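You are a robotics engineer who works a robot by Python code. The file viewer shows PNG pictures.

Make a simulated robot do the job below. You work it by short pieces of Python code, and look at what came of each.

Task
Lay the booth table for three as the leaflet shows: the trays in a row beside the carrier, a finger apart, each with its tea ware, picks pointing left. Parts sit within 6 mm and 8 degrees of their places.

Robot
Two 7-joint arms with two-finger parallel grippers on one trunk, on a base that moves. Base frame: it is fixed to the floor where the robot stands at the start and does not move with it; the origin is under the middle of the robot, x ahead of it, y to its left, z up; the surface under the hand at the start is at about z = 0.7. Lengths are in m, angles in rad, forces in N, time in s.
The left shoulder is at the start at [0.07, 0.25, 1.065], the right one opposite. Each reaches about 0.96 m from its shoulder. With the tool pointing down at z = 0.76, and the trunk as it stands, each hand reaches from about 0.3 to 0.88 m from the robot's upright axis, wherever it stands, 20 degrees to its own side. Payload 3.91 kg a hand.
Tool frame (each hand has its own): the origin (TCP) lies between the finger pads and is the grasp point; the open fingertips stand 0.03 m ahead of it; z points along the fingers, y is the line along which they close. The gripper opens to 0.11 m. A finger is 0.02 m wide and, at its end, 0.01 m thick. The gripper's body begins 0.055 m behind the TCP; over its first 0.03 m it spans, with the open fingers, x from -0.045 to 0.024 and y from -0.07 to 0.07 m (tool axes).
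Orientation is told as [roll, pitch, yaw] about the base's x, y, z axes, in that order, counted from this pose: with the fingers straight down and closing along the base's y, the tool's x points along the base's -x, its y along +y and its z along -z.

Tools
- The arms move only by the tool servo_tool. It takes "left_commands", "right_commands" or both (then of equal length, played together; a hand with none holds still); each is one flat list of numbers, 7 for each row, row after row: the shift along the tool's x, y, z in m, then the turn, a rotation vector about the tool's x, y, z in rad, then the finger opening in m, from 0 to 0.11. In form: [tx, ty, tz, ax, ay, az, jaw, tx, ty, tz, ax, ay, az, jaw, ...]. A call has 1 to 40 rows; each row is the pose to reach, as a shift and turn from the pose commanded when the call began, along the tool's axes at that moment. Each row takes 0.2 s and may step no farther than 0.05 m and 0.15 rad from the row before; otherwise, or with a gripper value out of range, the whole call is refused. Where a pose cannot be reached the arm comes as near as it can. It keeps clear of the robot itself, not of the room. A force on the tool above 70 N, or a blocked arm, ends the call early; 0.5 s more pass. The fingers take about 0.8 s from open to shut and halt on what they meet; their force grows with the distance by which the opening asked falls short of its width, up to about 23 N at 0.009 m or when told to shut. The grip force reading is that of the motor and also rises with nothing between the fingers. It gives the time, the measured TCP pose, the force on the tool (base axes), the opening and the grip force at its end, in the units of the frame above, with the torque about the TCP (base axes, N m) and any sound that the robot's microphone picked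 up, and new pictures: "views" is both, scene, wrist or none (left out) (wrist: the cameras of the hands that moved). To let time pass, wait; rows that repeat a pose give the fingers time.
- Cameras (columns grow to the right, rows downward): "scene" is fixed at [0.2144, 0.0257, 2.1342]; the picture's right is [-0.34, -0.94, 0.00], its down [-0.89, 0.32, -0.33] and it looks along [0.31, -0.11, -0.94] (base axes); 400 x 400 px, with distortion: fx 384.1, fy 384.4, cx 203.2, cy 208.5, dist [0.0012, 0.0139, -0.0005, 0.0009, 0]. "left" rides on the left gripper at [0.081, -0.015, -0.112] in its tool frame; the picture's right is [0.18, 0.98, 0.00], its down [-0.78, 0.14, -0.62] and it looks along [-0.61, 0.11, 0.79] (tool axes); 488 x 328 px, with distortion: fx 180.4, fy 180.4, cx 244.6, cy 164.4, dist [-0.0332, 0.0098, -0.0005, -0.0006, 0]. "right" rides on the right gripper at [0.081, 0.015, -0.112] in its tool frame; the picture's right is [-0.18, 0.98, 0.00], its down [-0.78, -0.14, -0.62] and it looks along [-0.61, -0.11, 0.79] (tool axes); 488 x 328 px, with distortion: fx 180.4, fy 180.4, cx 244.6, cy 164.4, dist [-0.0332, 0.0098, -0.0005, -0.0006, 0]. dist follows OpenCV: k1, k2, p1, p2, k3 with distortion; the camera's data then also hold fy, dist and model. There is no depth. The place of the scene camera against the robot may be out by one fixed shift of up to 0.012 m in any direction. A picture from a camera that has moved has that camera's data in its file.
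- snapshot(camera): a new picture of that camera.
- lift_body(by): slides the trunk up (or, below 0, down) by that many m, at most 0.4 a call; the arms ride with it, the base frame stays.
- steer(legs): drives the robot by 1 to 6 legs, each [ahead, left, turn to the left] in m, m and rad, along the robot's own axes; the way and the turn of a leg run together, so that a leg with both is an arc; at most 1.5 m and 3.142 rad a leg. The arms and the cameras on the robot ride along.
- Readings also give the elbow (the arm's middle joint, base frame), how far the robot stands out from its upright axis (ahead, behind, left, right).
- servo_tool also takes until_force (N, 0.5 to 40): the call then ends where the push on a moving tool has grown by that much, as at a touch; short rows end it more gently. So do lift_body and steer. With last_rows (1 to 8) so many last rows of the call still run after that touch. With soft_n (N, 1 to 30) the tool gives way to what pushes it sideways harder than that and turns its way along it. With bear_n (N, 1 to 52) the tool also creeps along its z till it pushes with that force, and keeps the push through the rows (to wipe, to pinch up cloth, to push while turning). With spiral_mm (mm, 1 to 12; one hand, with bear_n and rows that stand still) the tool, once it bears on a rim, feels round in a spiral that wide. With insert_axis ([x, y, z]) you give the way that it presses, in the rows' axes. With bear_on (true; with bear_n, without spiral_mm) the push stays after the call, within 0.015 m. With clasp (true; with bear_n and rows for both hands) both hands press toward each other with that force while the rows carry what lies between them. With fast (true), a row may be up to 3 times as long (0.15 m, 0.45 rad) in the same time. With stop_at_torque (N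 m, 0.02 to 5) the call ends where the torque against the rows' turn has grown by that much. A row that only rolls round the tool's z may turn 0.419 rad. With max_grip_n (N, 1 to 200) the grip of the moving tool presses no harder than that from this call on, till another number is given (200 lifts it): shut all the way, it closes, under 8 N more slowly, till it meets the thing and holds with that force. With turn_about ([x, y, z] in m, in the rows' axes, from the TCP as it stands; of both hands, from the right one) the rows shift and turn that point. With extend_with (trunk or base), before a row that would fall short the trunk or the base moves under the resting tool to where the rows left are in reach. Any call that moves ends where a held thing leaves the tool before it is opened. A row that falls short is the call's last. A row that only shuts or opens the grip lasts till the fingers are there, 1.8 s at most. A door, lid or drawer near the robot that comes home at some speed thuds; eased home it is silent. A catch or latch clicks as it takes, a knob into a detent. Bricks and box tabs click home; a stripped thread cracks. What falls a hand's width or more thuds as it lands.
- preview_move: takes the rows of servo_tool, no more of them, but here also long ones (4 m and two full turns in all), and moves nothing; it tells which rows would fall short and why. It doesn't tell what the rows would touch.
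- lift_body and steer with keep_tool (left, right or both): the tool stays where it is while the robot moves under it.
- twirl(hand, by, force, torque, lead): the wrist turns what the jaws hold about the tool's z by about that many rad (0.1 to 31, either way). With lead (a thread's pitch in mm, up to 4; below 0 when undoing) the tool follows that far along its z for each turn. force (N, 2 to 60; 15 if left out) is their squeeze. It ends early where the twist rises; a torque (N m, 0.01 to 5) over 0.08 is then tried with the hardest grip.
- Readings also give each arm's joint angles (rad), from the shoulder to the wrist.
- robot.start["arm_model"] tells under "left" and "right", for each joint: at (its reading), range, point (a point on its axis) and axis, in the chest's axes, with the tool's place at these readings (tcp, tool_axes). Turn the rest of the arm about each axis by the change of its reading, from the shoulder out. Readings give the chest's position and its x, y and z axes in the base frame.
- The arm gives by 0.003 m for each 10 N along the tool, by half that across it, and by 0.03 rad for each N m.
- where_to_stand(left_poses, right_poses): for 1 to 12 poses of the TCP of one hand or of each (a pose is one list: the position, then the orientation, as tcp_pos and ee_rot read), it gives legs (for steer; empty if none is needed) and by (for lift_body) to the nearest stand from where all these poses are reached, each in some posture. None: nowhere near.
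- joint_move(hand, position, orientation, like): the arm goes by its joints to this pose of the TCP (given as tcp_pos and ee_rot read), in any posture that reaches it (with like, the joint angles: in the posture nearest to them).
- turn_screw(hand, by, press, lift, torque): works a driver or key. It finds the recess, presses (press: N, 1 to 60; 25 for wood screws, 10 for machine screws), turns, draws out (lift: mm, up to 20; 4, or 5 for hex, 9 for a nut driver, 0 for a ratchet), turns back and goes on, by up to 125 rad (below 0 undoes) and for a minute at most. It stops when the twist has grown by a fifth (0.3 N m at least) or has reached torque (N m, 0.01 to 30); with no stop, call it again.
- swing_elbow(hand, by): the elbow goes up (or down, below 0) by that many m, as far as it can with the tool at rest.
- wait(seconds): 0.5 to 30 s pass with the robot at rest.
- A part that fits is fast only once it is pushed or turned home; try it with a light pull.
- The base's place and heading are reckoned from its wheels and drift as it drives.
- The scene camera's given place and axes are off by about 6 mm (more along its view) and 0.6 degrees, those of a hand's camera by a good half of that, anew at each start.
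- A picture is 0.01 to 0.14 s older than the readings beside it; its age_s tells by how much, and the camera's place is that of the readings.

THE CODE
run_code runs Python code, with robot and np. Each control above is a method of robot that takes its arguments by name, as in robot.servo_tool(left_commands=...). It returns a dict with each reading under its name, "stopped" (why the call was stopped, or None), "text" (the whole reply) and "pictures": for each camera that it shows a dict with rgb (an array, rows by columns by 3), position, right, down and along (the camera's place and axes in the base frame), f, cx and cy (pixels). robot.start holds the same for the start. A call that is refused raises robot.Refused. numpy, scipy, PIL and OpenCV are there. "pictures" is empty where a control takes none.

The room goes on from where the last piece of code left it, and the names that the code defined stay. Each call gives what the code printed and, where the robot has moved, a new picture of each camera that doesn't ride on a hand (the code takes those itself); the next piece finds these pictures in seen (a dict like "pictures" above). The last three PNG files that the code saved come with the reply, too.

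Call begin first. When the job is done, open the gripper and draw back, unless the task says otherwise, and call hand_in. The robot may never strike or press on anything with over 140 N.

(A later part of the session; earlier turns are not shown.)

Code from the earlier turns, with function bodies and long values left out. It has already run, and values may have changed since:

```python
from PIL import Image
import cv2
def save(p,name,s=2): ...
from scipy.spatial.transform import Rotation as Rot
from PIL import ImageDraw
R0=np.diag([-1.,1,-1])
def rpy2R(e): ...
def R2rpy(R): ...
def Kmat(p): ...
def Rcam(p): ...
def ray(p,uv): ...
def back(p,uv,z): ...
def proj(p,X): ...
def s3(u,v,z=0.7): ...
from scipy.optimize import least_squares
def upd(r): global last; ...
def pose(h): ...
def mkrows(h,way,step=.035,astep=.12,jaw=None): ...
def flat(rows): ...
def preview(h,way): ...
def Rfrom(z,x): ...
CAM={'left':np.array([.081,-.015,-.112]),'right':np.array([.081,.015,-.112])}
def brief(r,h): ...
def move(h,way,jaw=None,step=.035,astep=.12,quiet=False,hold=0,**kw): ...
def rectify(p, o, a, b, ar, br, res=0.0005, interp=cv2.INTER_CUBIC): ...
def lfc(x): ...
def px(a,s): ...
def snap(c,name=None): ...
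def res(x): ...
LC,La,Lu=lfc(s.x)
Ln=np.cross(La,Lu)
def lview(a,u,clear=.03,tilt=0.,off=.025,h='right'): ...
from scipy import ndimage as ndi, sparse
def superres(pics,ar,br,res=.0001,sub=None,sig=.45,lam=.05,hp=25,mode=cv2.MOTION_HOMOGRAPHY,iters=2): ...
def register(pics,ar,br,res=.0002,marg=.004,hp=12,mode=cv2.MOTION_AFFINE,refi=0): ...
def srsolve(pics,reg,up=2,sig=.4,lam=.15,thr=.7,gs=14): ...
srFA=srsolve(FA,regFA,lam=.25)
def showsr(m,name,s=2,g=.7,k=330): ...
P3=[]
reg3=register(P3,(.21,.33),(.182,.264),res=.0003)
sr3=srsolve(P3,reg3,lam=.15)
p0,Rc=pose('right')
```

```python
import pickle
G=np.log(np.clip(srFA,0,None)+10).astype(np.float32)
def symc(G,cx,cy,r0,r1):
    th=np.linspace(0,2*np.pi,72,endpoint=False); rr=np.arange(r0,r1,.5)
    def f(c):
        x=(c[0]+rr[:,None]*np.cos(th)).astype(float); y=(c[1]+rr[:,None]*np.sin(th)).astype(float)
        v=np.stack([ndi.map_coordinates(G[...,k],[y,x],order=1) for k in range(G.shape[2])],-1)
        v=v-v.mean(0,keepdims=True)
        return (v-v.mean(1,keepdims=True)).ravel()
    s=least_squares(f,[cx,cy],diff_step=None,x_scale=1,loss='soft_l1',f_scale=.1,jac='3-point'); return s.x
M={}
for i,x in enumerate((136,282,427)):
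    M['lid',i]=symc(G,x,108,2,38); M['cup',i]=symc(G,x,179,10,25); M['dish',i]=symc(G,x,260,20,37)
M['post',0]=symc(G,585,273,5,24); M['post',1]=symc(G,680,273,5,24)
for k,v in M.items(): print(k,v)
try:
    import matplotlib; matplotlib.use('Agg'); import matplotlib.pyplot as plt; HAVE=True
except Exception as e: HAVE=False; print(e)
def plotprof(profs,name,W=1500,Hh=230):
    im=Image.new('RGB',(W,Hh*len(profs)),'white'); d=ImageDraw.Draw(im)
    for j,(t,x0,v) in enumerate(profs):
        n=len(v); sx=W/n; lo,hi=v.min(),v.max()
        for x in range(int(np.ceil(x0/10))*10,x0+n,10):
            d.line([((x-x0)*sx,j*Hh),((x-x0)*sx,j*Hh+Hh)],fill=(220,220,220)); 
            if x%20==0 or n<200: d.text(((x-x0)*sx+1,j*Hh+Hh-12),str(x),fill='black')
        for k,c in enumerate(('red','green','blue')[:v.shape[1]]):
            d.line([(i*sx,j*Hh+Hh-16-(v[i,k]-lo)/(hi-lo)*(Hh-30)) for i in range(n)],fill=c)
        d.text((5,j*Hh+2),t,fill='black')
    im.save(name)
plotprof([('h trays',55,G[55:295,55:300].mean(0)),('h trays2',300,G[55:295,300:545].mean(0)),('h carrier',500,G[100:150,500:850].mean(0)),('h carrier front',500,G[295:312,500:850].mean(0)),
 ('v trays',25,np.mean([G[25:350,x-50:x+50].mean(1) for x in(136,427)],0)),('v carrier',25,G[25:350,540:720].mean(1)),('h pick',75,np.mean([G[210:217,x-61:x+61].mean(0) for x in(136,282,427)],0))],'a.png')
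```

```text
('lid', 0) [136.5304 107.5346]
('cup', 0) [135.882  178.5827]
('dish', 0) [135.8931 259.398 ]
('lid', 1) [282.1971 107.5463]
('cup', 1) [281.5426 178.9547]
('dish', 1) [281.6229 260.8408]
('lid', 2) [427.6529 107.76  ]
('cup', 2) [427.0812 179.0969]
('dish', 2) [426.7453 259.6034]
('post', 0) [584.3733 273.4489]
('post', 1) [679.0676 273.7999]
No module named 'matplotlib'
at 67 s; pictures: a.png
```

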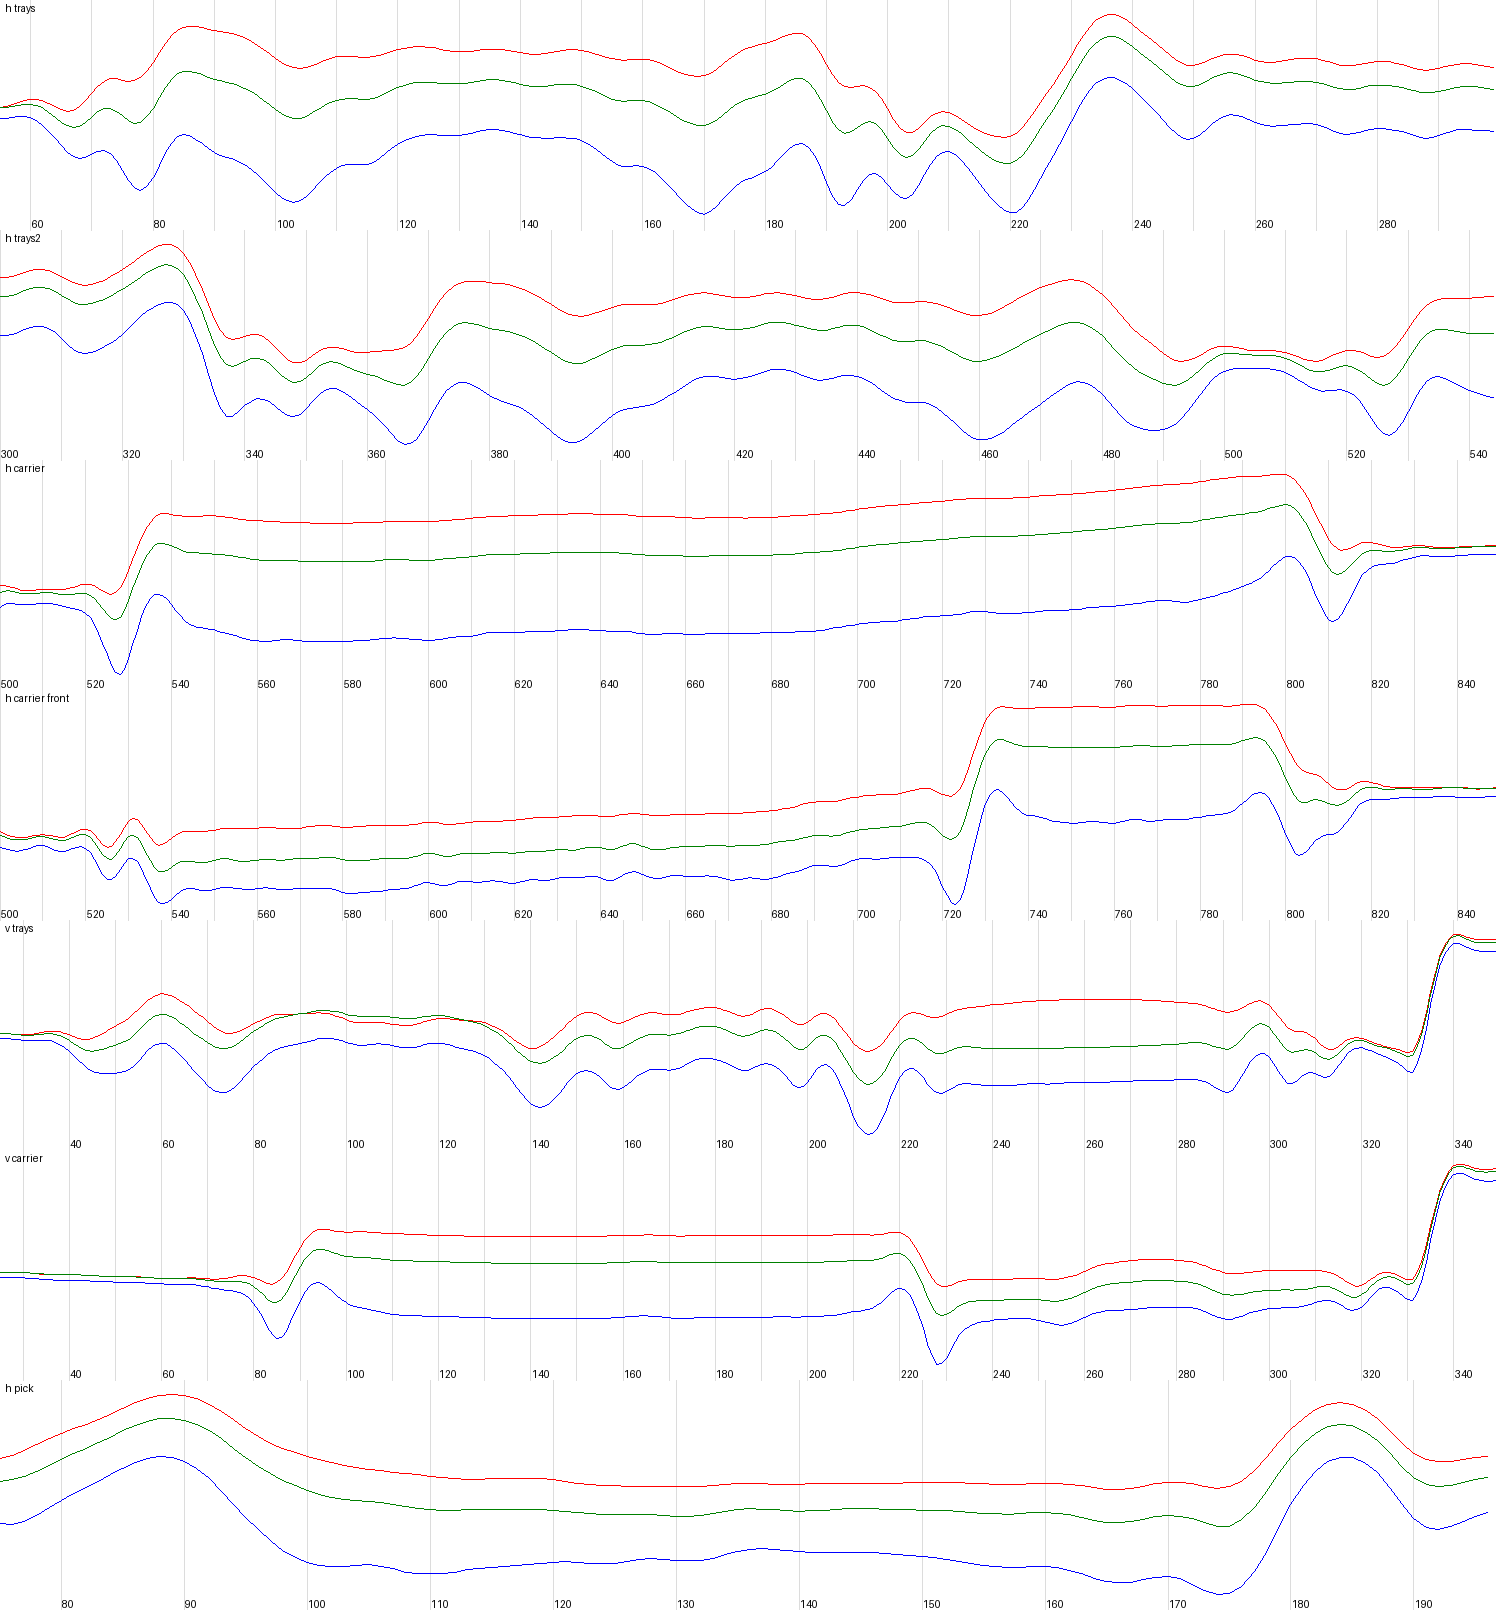

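```python
r=move('right',[([.48,-.38,1.05],rpy2R([0,-.3,0]))])
print(r['right_joint angles'],r['right_elbow'],r['stands out'])
r=move('left',[([.48,.25,1.05],rpy2R([0,-.3,0]))])
print(r['left_joint angles'],r['left_elbow'],r['stands out'])
r=upd(robot.steer(legs=[[0,0,-.430],[.12,.13,0]])); print(r['text'])
```

```text
right t=68.9 p=[ 0.4808 -0.3774  1.0487] e=[-0.004 -0.297 -0.002] F=[0.1, 0.2, 0.5] T=[0.0, -0.04, 0.01] open=0.1099 grip=0.1 | right joints allow a turn about the tool's z of: [2.094, -3.84]
[1.913, 1.333, -1.522, 2.161, 1.623, -1.644, 0.831] [0.1738, -0.6324, 1.1309] [0.537, 0.29, 0.503, 0.709]
left t=70.8 p=[0.4794 0.2502 1.0507] e=[-0.003 -0.297 -0.002] F=[-0.1, 1.3, -0.2] T=[0.01, 0.02, -0.01] open=0.11 grip=0.1 | left joints allow a turn about the tool's z of: [4.189, -1.745]
[1.429, 0.948, -0.944, 2.222, 1.524, -1.923, 1.185] [0.3159, 0.5651, 1.0678] [0.507, 0.29, 0.645, 0.708]
time: 74.2
left_tcp_pos: [0.7027, 0.0982, 1.0511]
left_ee_rot: [-0.003, -0.296, -0.427]
left_contact_force: [-1.1, -0.9, 0.2]
left_wrist_torque: [0.01, -0.02, -0.01]
left_opening: 0.11
left_finger_force: 0.1
left_joint angles: [1.429, 0.949, -0.944, 2.224, 1.525, -1.923, 1.185]
left_elbow: [0.6874, 0.4522, 1.0686]
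right_tcp_pos: [0.4445, -0.4756, 1.0491]
right_ee_rot: [-0.003, -0.296, -0.429]
right_contact_force: [-0.4, -0.1, -0.3]
right_wrist_torque: [0.03, 0.0, -0.01]
right_opening: 0.1099
right_finger_force: 0.0
right_joint angles: [1.913, 1.333, -1.522, 2.157, 1.625, -1.644, 0.829]
right_elbow: [0.0609, -0.5822, 1.1307]
trunk travel left (down, up): [-0.525, 0.415]
robot x, y, heading: [0.1634, 0.0683, -0.43]
stands out: [0.507, 0.29, 0.645, 0.709]
chest position: [0.1651, 0.0656, 1.0897]
chest axes: [[0.9108, -0.4129, -0.0027], [0.4129, 0.9108, 0.0006], [0.0022, -0.0017, 1.0]]
at 74 s; pictures: scene
```

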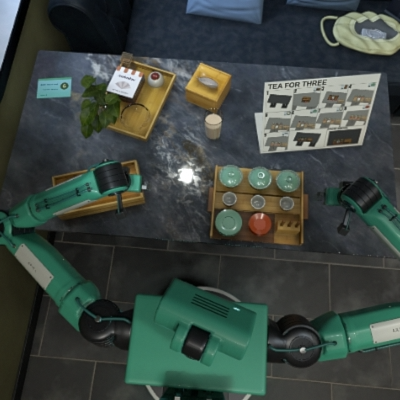

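```python
TH=-.430
RT=Rot.from_euler('z',TH).as_matrix()
def B(p): return RT@np.asarray(p,float)      # table frame -> base
def T(p): return (np.asarray(p,float)@RT)    # base -> table frame
def RB(yaw=0,pitch=0,roll=0): return RT@Rot.from_euler('xyz',[roll,pitch,yaw]).as_matrix()@R0
def tp(h):
    p,R=pose(h); return T(p),R2rpy(RT.T@R)
def go(h,p,yaw=0,pitch=0,roll=0,**kw): return move(h,[(B(p),RB(yaw,pitch,roll))],**kw)
def brief(r,h):
    p,e=tp(h)
    s=f"{h} t={r['time']} T={p} rpy={e.round(3)} F={T(r[h+'_contact_force']).round(1)} M={T(r[h+'_wrist_torque']).round(2)} open={r[h+'_opening']} grip={r[h+'_finger_force']}"
    if r.get('stopped'): s+=' STOP:'+str(r['stopped'])
    known=('time','left_','right_','trunk travel','robot x','stands out','chest','left joints allow','right joints allow')
    ex=[l for l in r['text'].split('\n') if l.strip() and not l.startswith(known)]
    if ex: s+=' | '+' ; '.join(ex)
    print(s)
def top(p,z=.7,fr=(.48,.95),lr=(-.3,.8),res=.0008):
    return rectify(p,[0,0,z],B([0,-1,0]),B([1,0,0]),(-lr[1],-lr[0]),fr,res)
def aim(h,tgt,dist,yaw,pitch,roll=0,ang=.33):
    R=RB(yaw,pitch,roll); d=R@np.array([-np.sin(ang),0,np.cos(ang)])
    return B(tgt)-d*dist-R@CAM[h],R
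CL=[]
L=[((.68,.30,.7),.40,0,.1,0),((.68,.27,.7),.34,0,.2,0),((.68,.27,.7),.36,-.6,.1,0),((.68,.27,.7),.36,-1.2,.0,0),((.68,.27,.7),.36,-1.6,.2,0),((.68,.27,.7),.40,-1.0,-.3,0),
   ((.68,.27,.7),.40,-.3,-.3,0),((.68,.30,.7),.36,0,.1,-.4),((.68,.35,.7),.36,0,.1,.3),((.68,.35,.7),.36,.6,.1,0),((.68,.35,.7),.36,1.0,.2,0),((.68,.5,.7),.40,.3,.1,0),((.68,.55,.7),.40,-.3,.1,0)]
for a in L:
    p,R=aim('left',*a); 
    assert p[2]>.87,p
    r=move('left',[(p,R)],hold=2); CL.append(snap('left'))
save(CL[0],'a.png',2.5); Image.fromarray(top(CL[0])).save('b.png'); save(CL[-1],'c.png',2.5)
```

```text
left t=75.8 T=[0.6577 0.3102 0.9701] rpy=[-0.004  0.101 -0.001] F=[-0.1 -0.4 -0.4] M=[ 0.04 -0.   -0.06] open=0.11 grip=0.0
left t=77.1 T=[0.6931 0.2878 0.9103] rpy=[ 0.002  0.199 -0.004] F=[0.1 0.4 0.5] M=[0.   0.   0.03] open=0.11 grip=0.0
left t=78.8 T=[0.6799 0.2903 0.9312] rpy=[-0.001  0.102 -0.598] F=[0.  0.7 0.4] M=[-0.01 -0.04 -0.01] open=0.11 grip=0.0
left t=80.5 T=[0.6793 0.3093 0.9279] rpy=[ 0.002  0.002 -1.198] F=[-0.7  0.8  0. ] M=[ 0.02 -0.01  0.02] open=0.11 grip=0.1
left t=82.7 T=[0.6961 0.2596 0.9313] rpy=[ 0.002  0.199 -1.596] F=[0.  0.1 0.8] M=[-0.02  0.01  0.  ] open=0.11 grip=0.0
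left t=84.7 T=[0.6241 0.3836 0.9417] rpy=[ 0.    -0.303 -1.003] F=[-0.4  0.2 -0.2] M=[ 0.    0.02 -0.01] open=0.11 grip=0.1
left t=87.3 T=[0.5655 0.3206 0.9379] rpy=[ 0.001 -0.301 -0.305] F=[0.3 0.3 0.3] M=[-0.02  0.04  0.  ] open=0.11 grip=0.0
left t=89.1 T=[0.665  0.4037 0.9062] rpy=[-0.399  0.102  0.009] F=[-0.4  0.1 -0.2] M=[-0.01 -0.03  0.  ] open=0.11 grip=0.1
left t=90.9 T=[0.666  0.2956 0.9286] rpy=[ 0.305  0.098 -0.007] F=[0.4 0.7 0.1] M=[ 0.01 -0.    0.02] open=0.11 grip=0.1
left t=92.6 T=[0.6603 0.3566 0.9276] rpy=[0.    0.108 0.604] F=[-0.9  0.3 -0.1] M=[-0.   -0.01 -0.05] open=0.11 grip=0.0
left t=94.0 T=[0.6744 0.3666 0.9317] rpy=[0.    0.197 0.997] F=[ 1.   0.  -0.1] M=[ 0.01  0.04 -0.01] open=0.11 grip=0.1
left t=95.8 T=[0.6541 0.5078 0.9705] rpy=[-0.003  0.101  0.305] F=[-0.1 -0.8  1.4] M=[0.01 0.02 0.01] open=0.11 grip=0.1
left t=97.6 T=[0.6632 0.5711 0.9695] rpy=[-0.003  0.1   -0.303] F=[-0.3  0.2 -0.5] M=[ 0.02  0.01 -0.01] open=0.11 grip=0.1
at 98 s; pictures: scene, a.png, b.png, c.png
```

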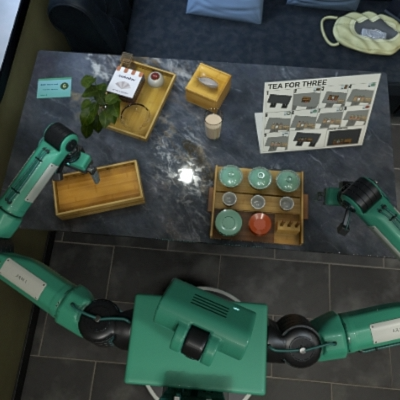

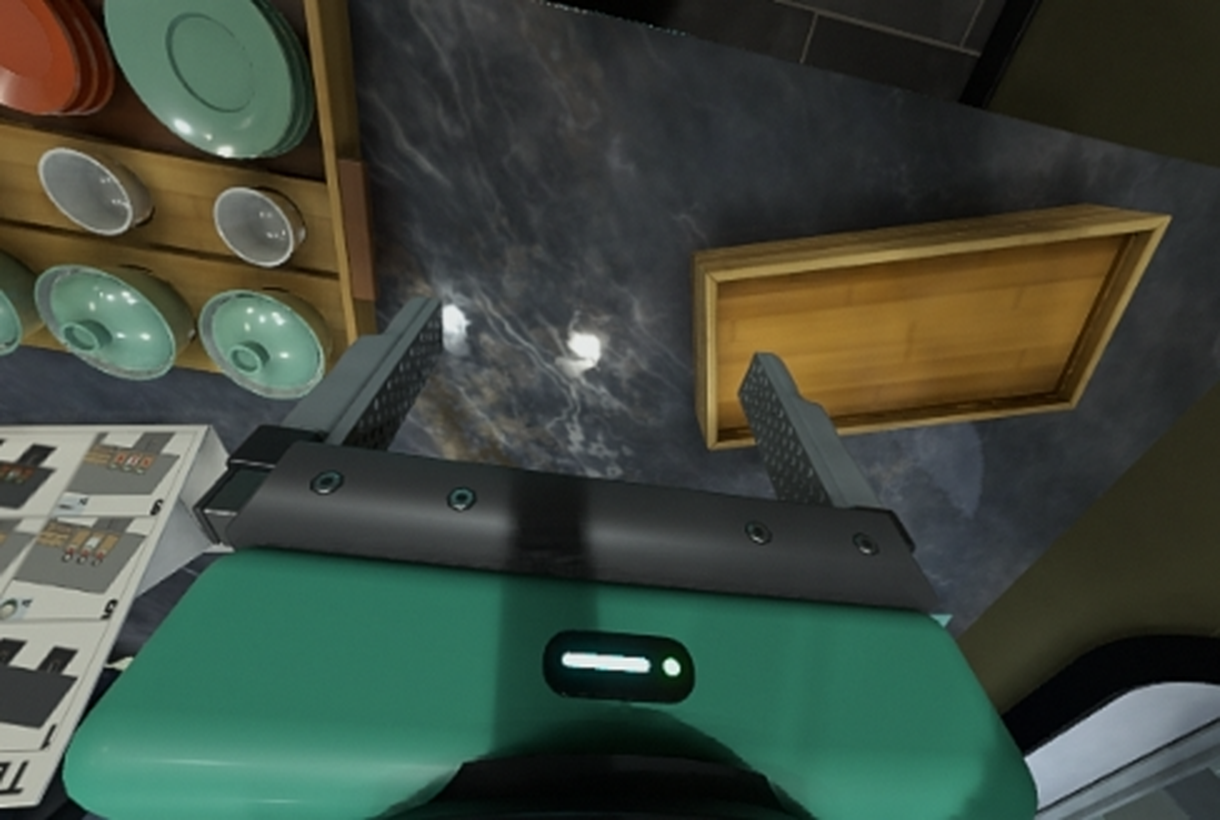

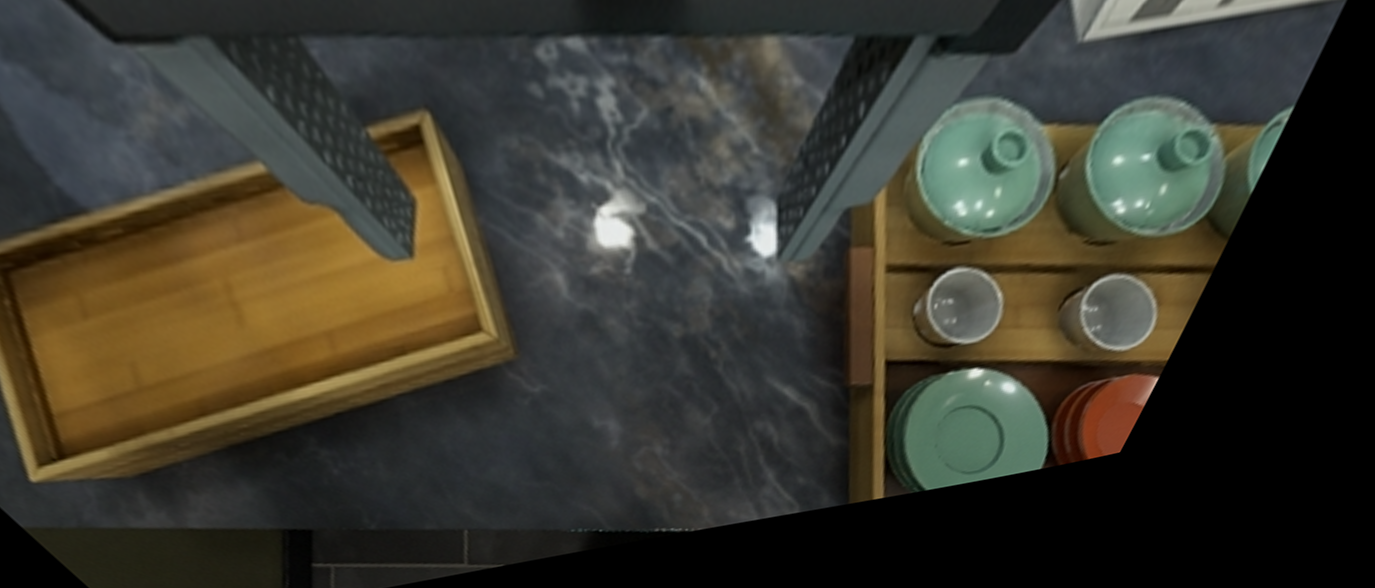

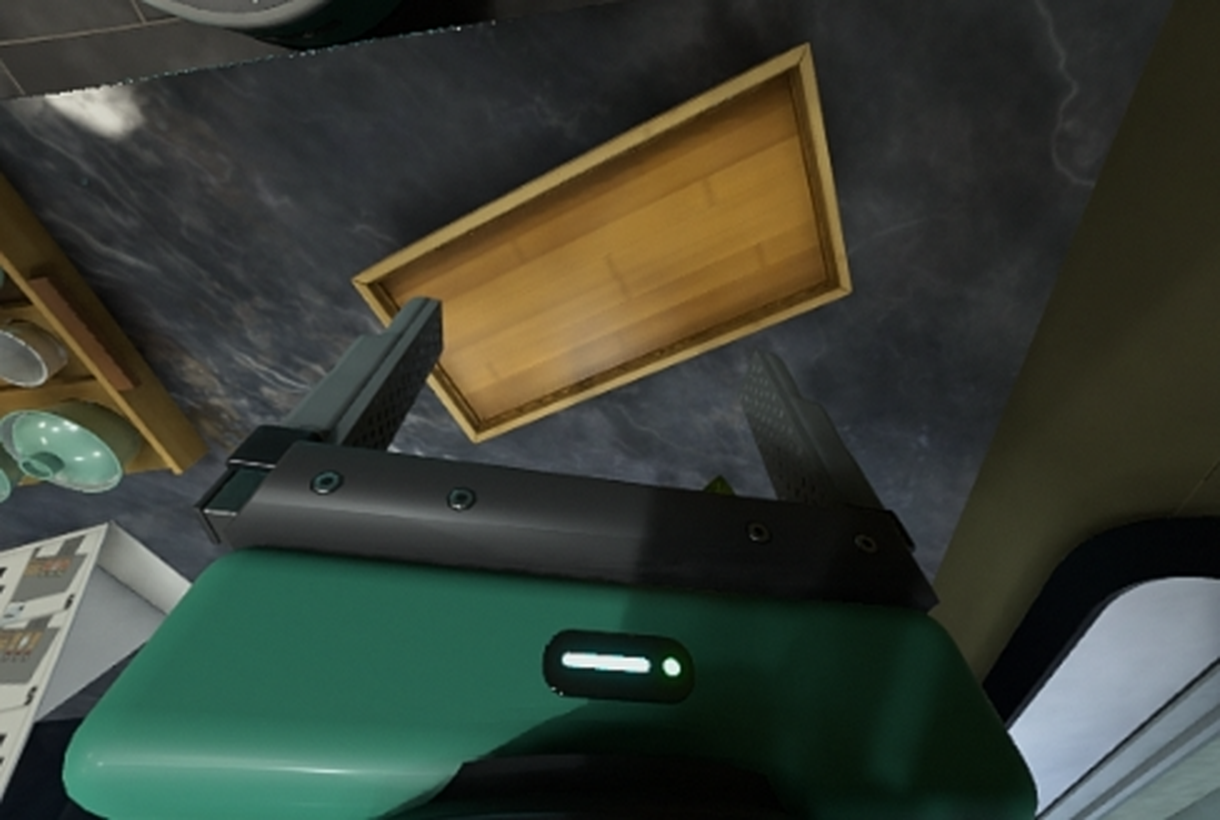

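```python
r=go('left',(.52,.62,1.02),0,0)
CR=[]
L=[((.66,-.17,.7),.44,0,.1,0),((.66,-.05,.7),.44,0,.1,0),((.66,.08,.7),.44,0.3,.1,0),((.68,.25,.7),.40,0.3,.1,0),((.68,.25,.7),.35,0.2,.2,0),((.68,.25,.7),.37,.8,.1,0),((.68,.25,.7),.37,1.3,.0,0),((.68,.25,.7),.37,1.6,.2,0),((.68,.25,.7),.42,1.0,-.3,0),
   ((.68,.25,.7),.40,.3,-.3,0),((.68,.25,.7),.40,0,.1,.4),((.68,.22,.7),.38,0,.1,-.15),((.68,.2,.7),.39,-.4,.1,0)]
for a in L:
    p,R=aim('right',*a); 
    assert p[2]>.89,p
    r=move('right',[(p,R)],hold=2); CR.append(snap('right'))
save(CR[0],'a.png',2.5); Image.fromarray(top(CR[1])).save('b.png'); save(CR[7],'c.png',2.5)
```

```text
left t=99.0 T=[0.5191 0.6205 1.0208] rpy=[ 0.002 -0.005 -0.001] F=[ 0.1 -0.   0.5] M=[0. 0. 0.] open=0.11 grip=0.1
right t=101.1 T=[ 0.6291 -0.186   1.0075] rpy=[-0.006  0.1    0.001] F=[-0.4 -0.2 -0.6] M=[-0.    0.01  0.  ] open=0.1099 grip=0.0
right t=102.5 T=[ 0.6297 -0.0657  1.0098] rpy=[ 0.004  0.099 -0.001] F=[-0.5 -0.4  0.6] M=[-0.02  0.01 -0.04] open=0.1099 grip=0.2
right t=104.0 T=[0.6343 0.057  1.0094] rpy=[0.002 0.102 0.296] F=[ 0.6 -0.8  0.6] M=[0.02 0.03 0.01] open=0.1099 grip=0.1
right t=106.0 T=[0.6645 0.2308 0.9694] rpy=[-0.004  0.098  0.304] F=[ 0.2  0.2 -0.2] M=[-0.03  0.03 -0.01] open=0.1099 grip=0.1
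right t=106.9 T=[0.6943 0.2369 0.9211] rpy=[-0.002  0.205  0.195] F=[-0.5  0.2  0. ] M=[-0.03 -0.05  0.01] open=0.1099 grip=0.1
right t=108.5 T=[0.6814 0.2288 0.94  ] rpy=[0.001 0.096 0.803] F=[-0.4  0.8  0.1] M=[-0.01 -0.02  0.03] open=0.1099 grip=0.0
right t=110.0 T=[0.6832 0.2082 0.9382] rpy=[-0.005 -0.001  1.303] F=[ 0.1 -0.4  0.2] M=[-0.02 -0.01  0.04] open=0.1099 grip=0.1
right t=111.3 T=[0.6963 0.2596 0.9422] rpy=[0.007 0.198 1.598] F=[-0.8 -0.2 -0.1] M=[-0.01  0.    0.04] open=0.1099 grip=0.0
right t=113.4 T=[0.6178 0.1258 0.9559] rpy=[-0.005 -0.303  1.002] F=[ 0.1 -0.  -0.5] M=[-0.03  0.03  0.  ] open=0.1099 grip=0.0
right t=115.1 T=[0.5649 0.1989 0.9405] rpy=[-0.002 -0.296  0.296] F=[ 0.8 -0.5  0.2] M=[ 0.02 -0.    0.04] open=0.1099 grip=0.0
right t=116.9 T=[0.6576 0.1326 0.9426] rpy=[0.405 0.104 0.006] F=[ 0.1  0.5 -0.4] M=[ 0.   -0.01  0.  ] open=0.1099 grip=0.0
right t=118.8 T=[0.661  0.2429 0.9489] rpy=[-0.152  0.096 -0.004] F=[-0.4 -0.8 -0.6] M=[0.   0.01 0.02] open=0.1099 grip=0.1
right t=120.4 T=[0.6562 0.1947 0.9607] rpy=[-0.004  0.097 -0.401] F=[-0.4 -0.1  0.1] M=[ 0.    0.01 -0.03] open=0.1099 grip=0.1
at 120 s; pictures: scene, a.png, b.png, c.png
```

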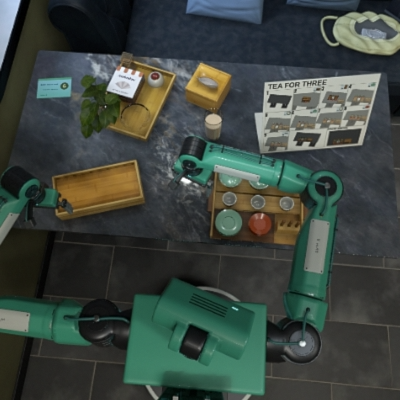

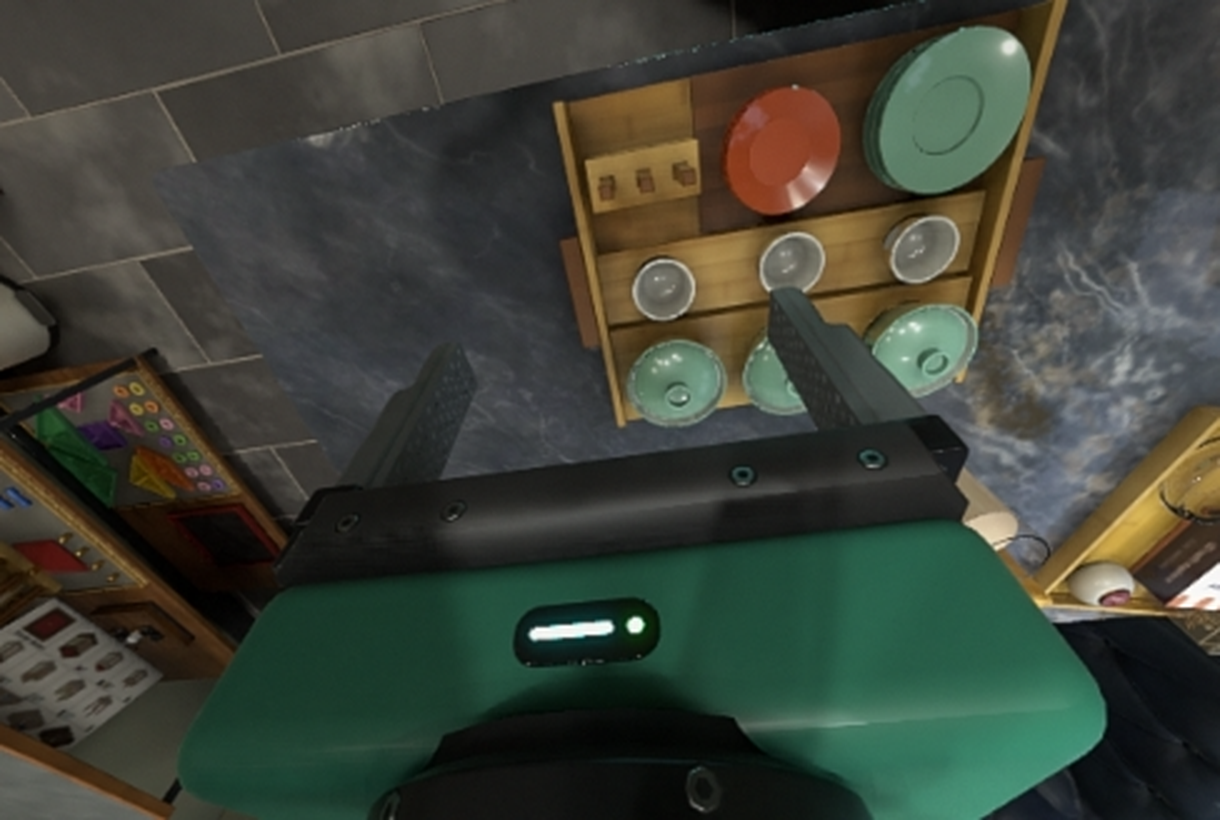

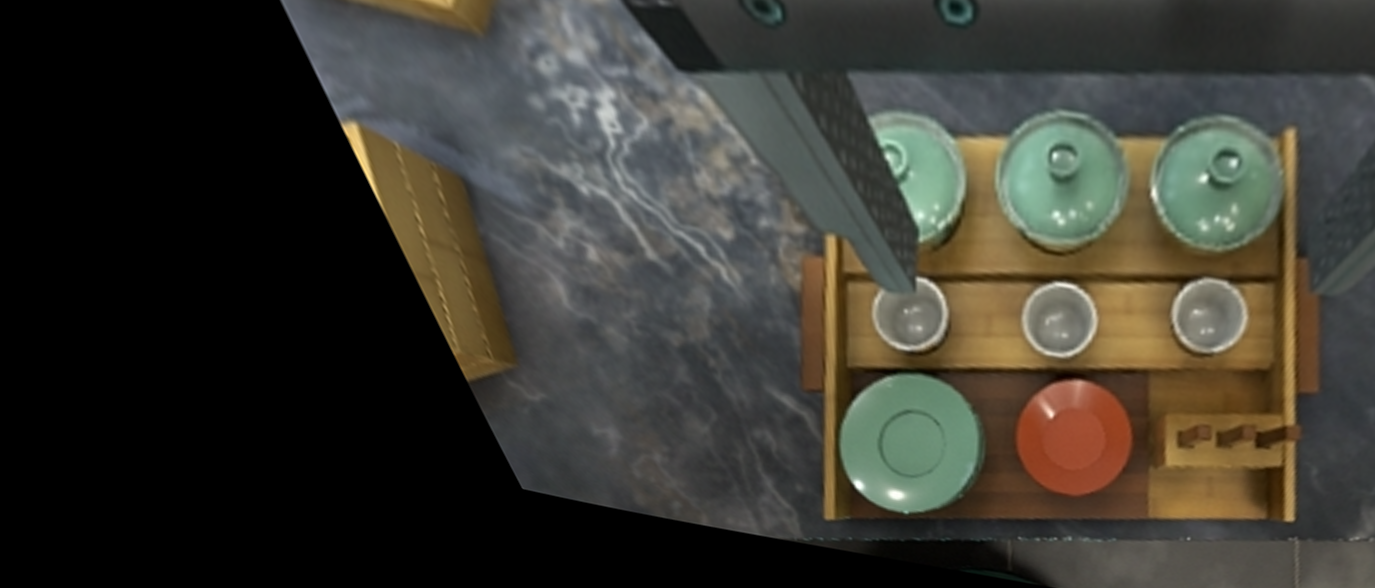

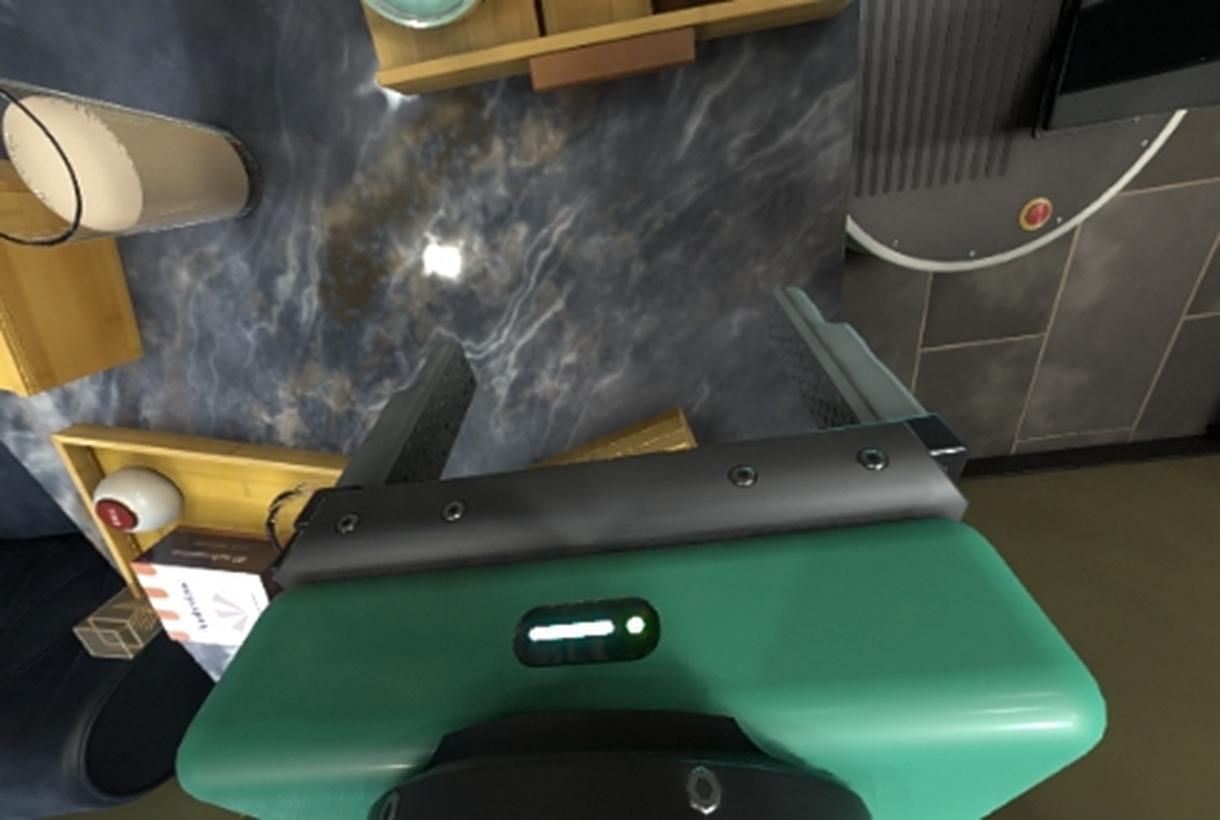

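```python
r=go('right',(.55,-.3,1.02),0,0,quiet=True)
def polymask(poly):
    m=np.ones((328,488),np.uint8)*255; cv2.fillPoly(m,[np.round(np.array(poly)/2.5).astype(np.int32)],0); return cv2.erode(m,np.ones((5,5),np.uint8))
GM={'left':polymask([(0,820),(60,760),(205,560),(190,505),(228,455),(258,424),(285,424),(358,335),(385,330),(412,296),(443,296),(445,345),(392,455),(775,497),(738,398),(756,350),(780,352),(803,398),(825,403),(875,505),(900,510),(940,600),(1040,780),(1040,820)]),
    'right':polymask([(175,820),(175,750),(275,585),(270,560),(312,488),(340,485),(390,395),(412,385),(440,342),(462,342),(478,380),(448,475),(815,430),(768,338),(770,290),(800,286),(825,320),(850,322),(925,414),(945,414),(972,450),(968,515),(1110,700),(1050,820)])}
HE={'left':np.zeros(6),'right':np.zeros(6)}
def corr(p,he=None):
    if 'hand' not in p: return p
    he=HE[p['hand']] if he is None else he
    Rc=Rcam(p).T; Rn=Rc@Rot.from_rotvec(he[3:]).as_matrix()
    q=dict(p); q['position']=np.asarray(p['position'])+Rc@he[:3]; q['right'],q['down'],q['along']=Rn.T; q.pop('hand'); q['h']=p['hand']; return q
def tablefeat(p,fr,lr,res,z=.7):
    q=corr(p); im=top(q,z,fr,lr,res).astype(np.float32)
    mk=dict(q); mk['rgb']=GM[p['hand']] if 'hand' in p else np.full((400,400),255,np.uint8)
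    m=top(mk,z,fr,lr,res)>250
    m&=~(cv2.dilate((im.min(2)>200).astype(np.uint8),np.ones((25,25),np.uint8))>0)
    wood=((im[...,0]>im[...,2]*1.9+8)); wood=cv2.morphologyEx(wood.astype(np.uint8),cv2.MORPH_OPEN,np.ones((7,7),np.uint8))
    m&=~(cv2.dilate(wood,np.ones((9,9),np.uint8))>0)
    g=np.log(im.mean(2)+15); g=cv2.GaussianBlur(g,(0,0),1.3)-cv2.GaussianBlur(g,(0,0),8)
    return g.astype(np.float32),m
def sub(cc):
    _,mx,_,(x,y)=cv2.minMaxLoc(cc)
    if x in(0,cc.shape[1]-1) or y in (0,cc.shape[0]-1): return None
    dx=.5*(cc[y,x-1]-cc[y,x+1])/(cc[y,x-1]-2*mx+cc[y,x+1]); dy=.5*(cc[y-1,x]-cc[y+1,x])/(cc[y-1,x]-2*mx+cc[y+1,x])
    return x+dx,y+dy,mx
def tracks(pics,sr=12,hw=18):
    fr,lr,res=(.53,.97),(.12,.9),.001
    F=[tablefeat(p,fr,lr,res) for p in pics]; H,W=F[0][0].shape; obs=[];P=[]
    for y in range(hw+sr,H-hw-sr,24):
        for x in range(hw+sr,W-hw-sr,24):
            ok=[i for i,(g,m) in enumerate(F) if m[y-hw-3:y+hw+4,x-hw-3:x+hw+4].all()]
            if len(ok)<4: continue
            X=B([fr[1]-(y+.5)*res,lr[1]-(x+.5)*res,.7])
            ref=min(ok,key=lambda i:np.linalg.norm(pics[i]['position']-X)); t=F[ref][0][y-hw:y+hw+1,x-hw:x+hw+1]
            o=[]
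            for i in ok:
                s_=sub(cv2.matchTemplate(F[i][0][y-hw-sr:y+hw+sr+1,x-hw-sr:x+hw+sr+1],t,cv2.TM_CCOEFF_NORMED))
                if s_ and s_[2]>.72:
                    Xi=B([fr[1]-(y+s_[1]-sr+.5)*res,lr[1]-(x+s_[0]-sr+.5)*res,.7]); o.append((len(P),i,*proj(corr(pics[i]),Xi)[0]))
            if len(o)>=4: obs+=o;P.append(X)
    return np.array(obs),np.array(P)
ALL=CL+CR
obs,P=tracks(ALL); print(len(obs),len(P),np.bincount(obs[:,1].astype(int)))
def ba(pics,obs,P,perview=False):
    ip=obs[:,0].astype(int); ii=obs[:,1].astype(int); n=len(pics)
    nr=np.zeros((len(obs),3))
    for i,p in enumerate(pics):
        k=ii==i
        if k.any(): nr[k]=ray(p,obs[k,2:])@Rcam(p).T
    Rc=np.array([Rcam(p).T for p in pics]); Pc=np.array([p['position'] for p in pics]); hs=np.array([p['hand']=='right' for p in pics]).astype(int)
    def pts(x):
        he=x[:12].reshape(2,6); Rn=Rc@Rot.from_rotvec(he[hs,3:]).as_matrix(); o=Pc+np.einsum('nij,nj->ni',Rc,he[hs,:3])
        d=T(np.einsum('nij,nj->ni',Rn[ii],nr)); o=T(o[ii]); nn=np.array([-x[13],-x[14],1]); c=x[12]-x[13]*.7-x[14]*.3
        t=(c-o@nn)/(d@nn); return (o+d*t[:,None])[:,:2]
    def f(x):
        q=pts(x); m=np.stack([np.bincount(ip,q[:,k])/np.bincount(ip) for k in(0,1)],1)
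        return np.r_[((q-m[ip])*1000).ravel(),x[:12]/np.tile([.004]*3+[.008]*3,2)*.5]
    s=least_squares(f,np.r_[HE['left'],HE['right'],.7,0,0],loss='soft_l1',f_scale=.7,x_scale=.001)
    e=s.fun[:-12].reshape(-1,2); print('rms',np.sqrt((e**2).mean()),'med',np.median(abs(e)))
    cov=np.linalg.inv(s.jac.T@s.jac); print('sd',np.sqrt(np.diag(cov))*.5)
    for i in range(n):
        if (ii==i).any(): print(i,(ii==i).sum(),np.median(e[ii==i],0).round(2),end=' | ')
    return s.x
x=ba(ALL,obs,P); print(); print(x[:6],x[6:12],x[12:])
```

```text
2615 227 [122 103 102 101 110 120 138 104 111  88  66  94  97  85  97  77 108  87  80  87  96 112 144 129  74  83]
rms 0.843129089763813 med 0.5489131130893554
sd [0.0001 0.0001 0.0001 0.0003 0.0002 0.0001 0.0001 0.0001 0.0001 0.0003 0.0002 0.0001 0.0001 0.0004 0.0002]
0 122 [0.86 0.68] | 1 103 [-1.02 -1.21] | 2 102 [ 0.56 -0.21] | 3 101 [0.49 0.65] | 4 110 [-0.2  -0.42] | 5 120 [-0.59  1.64] | 6 138 [-0.12 -1.01] | 7 104 [ 0.86 -0.46] | 8 111 [-0.5   0.63] | 9 88 [-0.76  0.32] | 10 66 [0.26 0.59] | 11 94 [0.1  0.36] | 12 97 [ 0.15 -0.52] | 13 85 [0.3  0.86] | 14 97 [-0.82 -0.67] | 15 77 [ 0.25 -0.14] | 16 108 [-0.11  1.65] | 17 87 [-0.55 -0.07] | 18 80 [ 0.89 -0.34] | 19 87 [-0.39  0.35] | 20 96 [-0.36 -0.61] | 21 112 [-0.25 -0.81] | 22 144 [1.1  0.67] | 23 129 [-0.02 -0.37] | 24 74 [-0.3  -1.35] | 25 83 [ 0.08 -0.46] | 
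[ 0.0035 -0.0001 -0.0011  0.0015  0.0084 -0.0003] [-0.0002  0.0054 -0.0014  0.0009  0.0028 -0.0022] [ 0.6988 -0.0047 -0.0009]
at 124 s; pictures: scene
```

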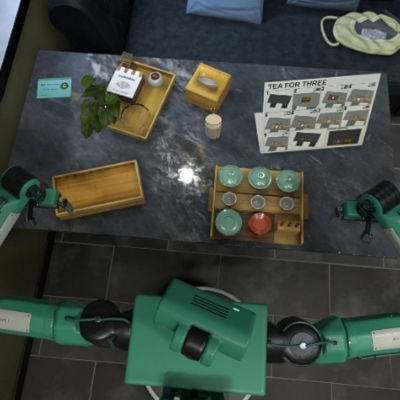

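```python
HE['left'],HE['right']=x[:6].copy(),x[6:12].copy()
CC=[]
L=[((.62,-.05,.75),.30,0,.1,0),((.72,-.05,.75),.30,0,.1,0),((.60,.06,.75),.26,0,.1,0),((.62,.0,.75),.33,0,-.5,0),((.62,-.05,.75),.33,0,-.9,0),((.60,-.17,.77),.27,0,-.5,0),((.60,-.17,.77),.30,1.0,-.6,0),((.72,-.10,.77),.33,1.4,-.6,0)]
for a in L:
    p,R=aim('right',*a); print(T(p),T(p+R@CAM['right']),preview('right',[(p,R)]))
```

```text
[ 0.621  -0.065   0.9226] [ 0.5516 -0.05    1.0421] every row is in reach
[ 0.721  -0.065   0.9226] [ 0.6516 -0.05    1.0421] every row is in reach
[0.6101 0.045  0.8836] [0.5407 0.06   1.0032] every row is in reach
[ 0.5013 -0.015   0.9133] [0.3765 0.     0.9727] right hand would fall short: row 3, 4 (row 3: joint 4 at its end (1 is at the shoulder); short by 0.049 m and 0.087 rad; the last pose is in reach with the trunk moved by -0.15 m; with extend_with the robot looks for a place from which the rows are in reach)
[ 0.4471 -0.065   0.8541] [ 0.309  -0.05    0.8603] right hand would fall short: row 2, 3, 4 (row 2: joint 4 at its end (1 is at the shoulder); short by 0.04 m and 0.105 rad; the last pose is in reach with the trunk moved by 0.15 m; with extend_with the robot looks for a place from which the rows are in reach)
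[ 0.5255 -0.185   0.8928] [ 0.4008 -0.17    0.9522] right hand would fall short: row 2 (row 2: joint 4 at its end (1 is at the shoulder); short by 0.034 m and 0.105 rad; the last pose is in reach with the trunk moved by 0.1 m; with extend_with the robot looks for a place from which the rows are in reach)
[ 0.553  -0.271   0.9026] [ 0.4701 -0.3724  0.9494] every row is in reach
[ 0.7119 -0.235   0.9206] [ 0.675  -0.3607  0.9673] every row is in reach
at 124 s; pictures: scene
```

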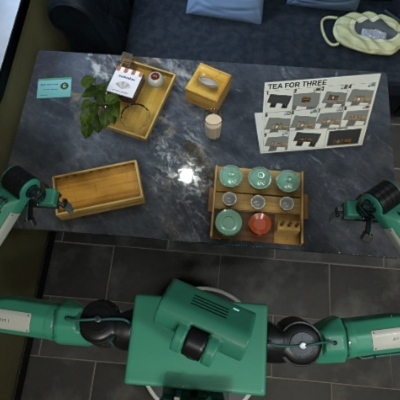

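```python
for a in [L[0],L[1],L[2],((.66,.0,.75),.33,0,-.3,0),L[6],L[7]]:
    p,R=aim('right',*a); p0,_=pose('right')
    mid=(p+p0)/2; mid[2]=max(p[2],p0[2],.93)
    r=move('right',[(mid,None),(p,R)],hold=2); CC.append(snap('right'))
def savef(p,name,s=3,rows=215):
    im=Image.fromarray(np.ascontiguousarray(p['rgb'][:rows][::-1,::-1])); im.resize((int(im.width*s),int(im.height*s)),Image.LANCZOS).save(name)
savef(CC[2],'a.png');savef(CC[4],'b.png');savef(CC[5],'c.png')
```

```text
right t=126.3 T=[ 0.6188 -0.0643  0.9228] rpy=[-0.004  0.096  0.001] F=[ 0.5 -0.4  0.2] M=[ 0.   -0.01 -0.03] open=0.1099 grip=0.0
right t=127.7 T=[ 0.7199 -0.0635  0.9217] rpy=[0.005 0.101 0.003] F=[ 0.1  0.2 -1. ] M=[-0.02  0.02  0.  ] open=0.1099 grip=0.1
right t=129.5 T=[0.6124 0.0445 0.8834] rpy=[-0.004  0.098 -0.005] F=[ 1.2  0.8 -0.9] M=[0.03 0.   0.02] open=0.1099 grip=0.0
right t=131.3 T=[ 0.5745 -0.0149  0.9349] rpy=[ 0.007 -0.296 -0.002] F=[-0.1 -0.   0.3] M=[-0.   -0.02 -0.01] open=0.1099 grip=0.1
right t=134.5 T=[ 0.5536 -0.2714  0.9027] rpy=[-0.004 -0.6    1.001] F=[-0.  -0.4  0.1] M=[-0.02 -0.01  0.03] open=0.1099 grip=0.1
right t=136.4 T=[ 0.7132 -0.2344  0.9197] rpy=[-0.002 -0.596  1.401] F=[ 0.1  0.3 -0.4] M=[-0.03  0.01 -0.02] open=0.1099 grip=0.1
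at 136 s; pictures: scene, a.png, b.png, c.png
```

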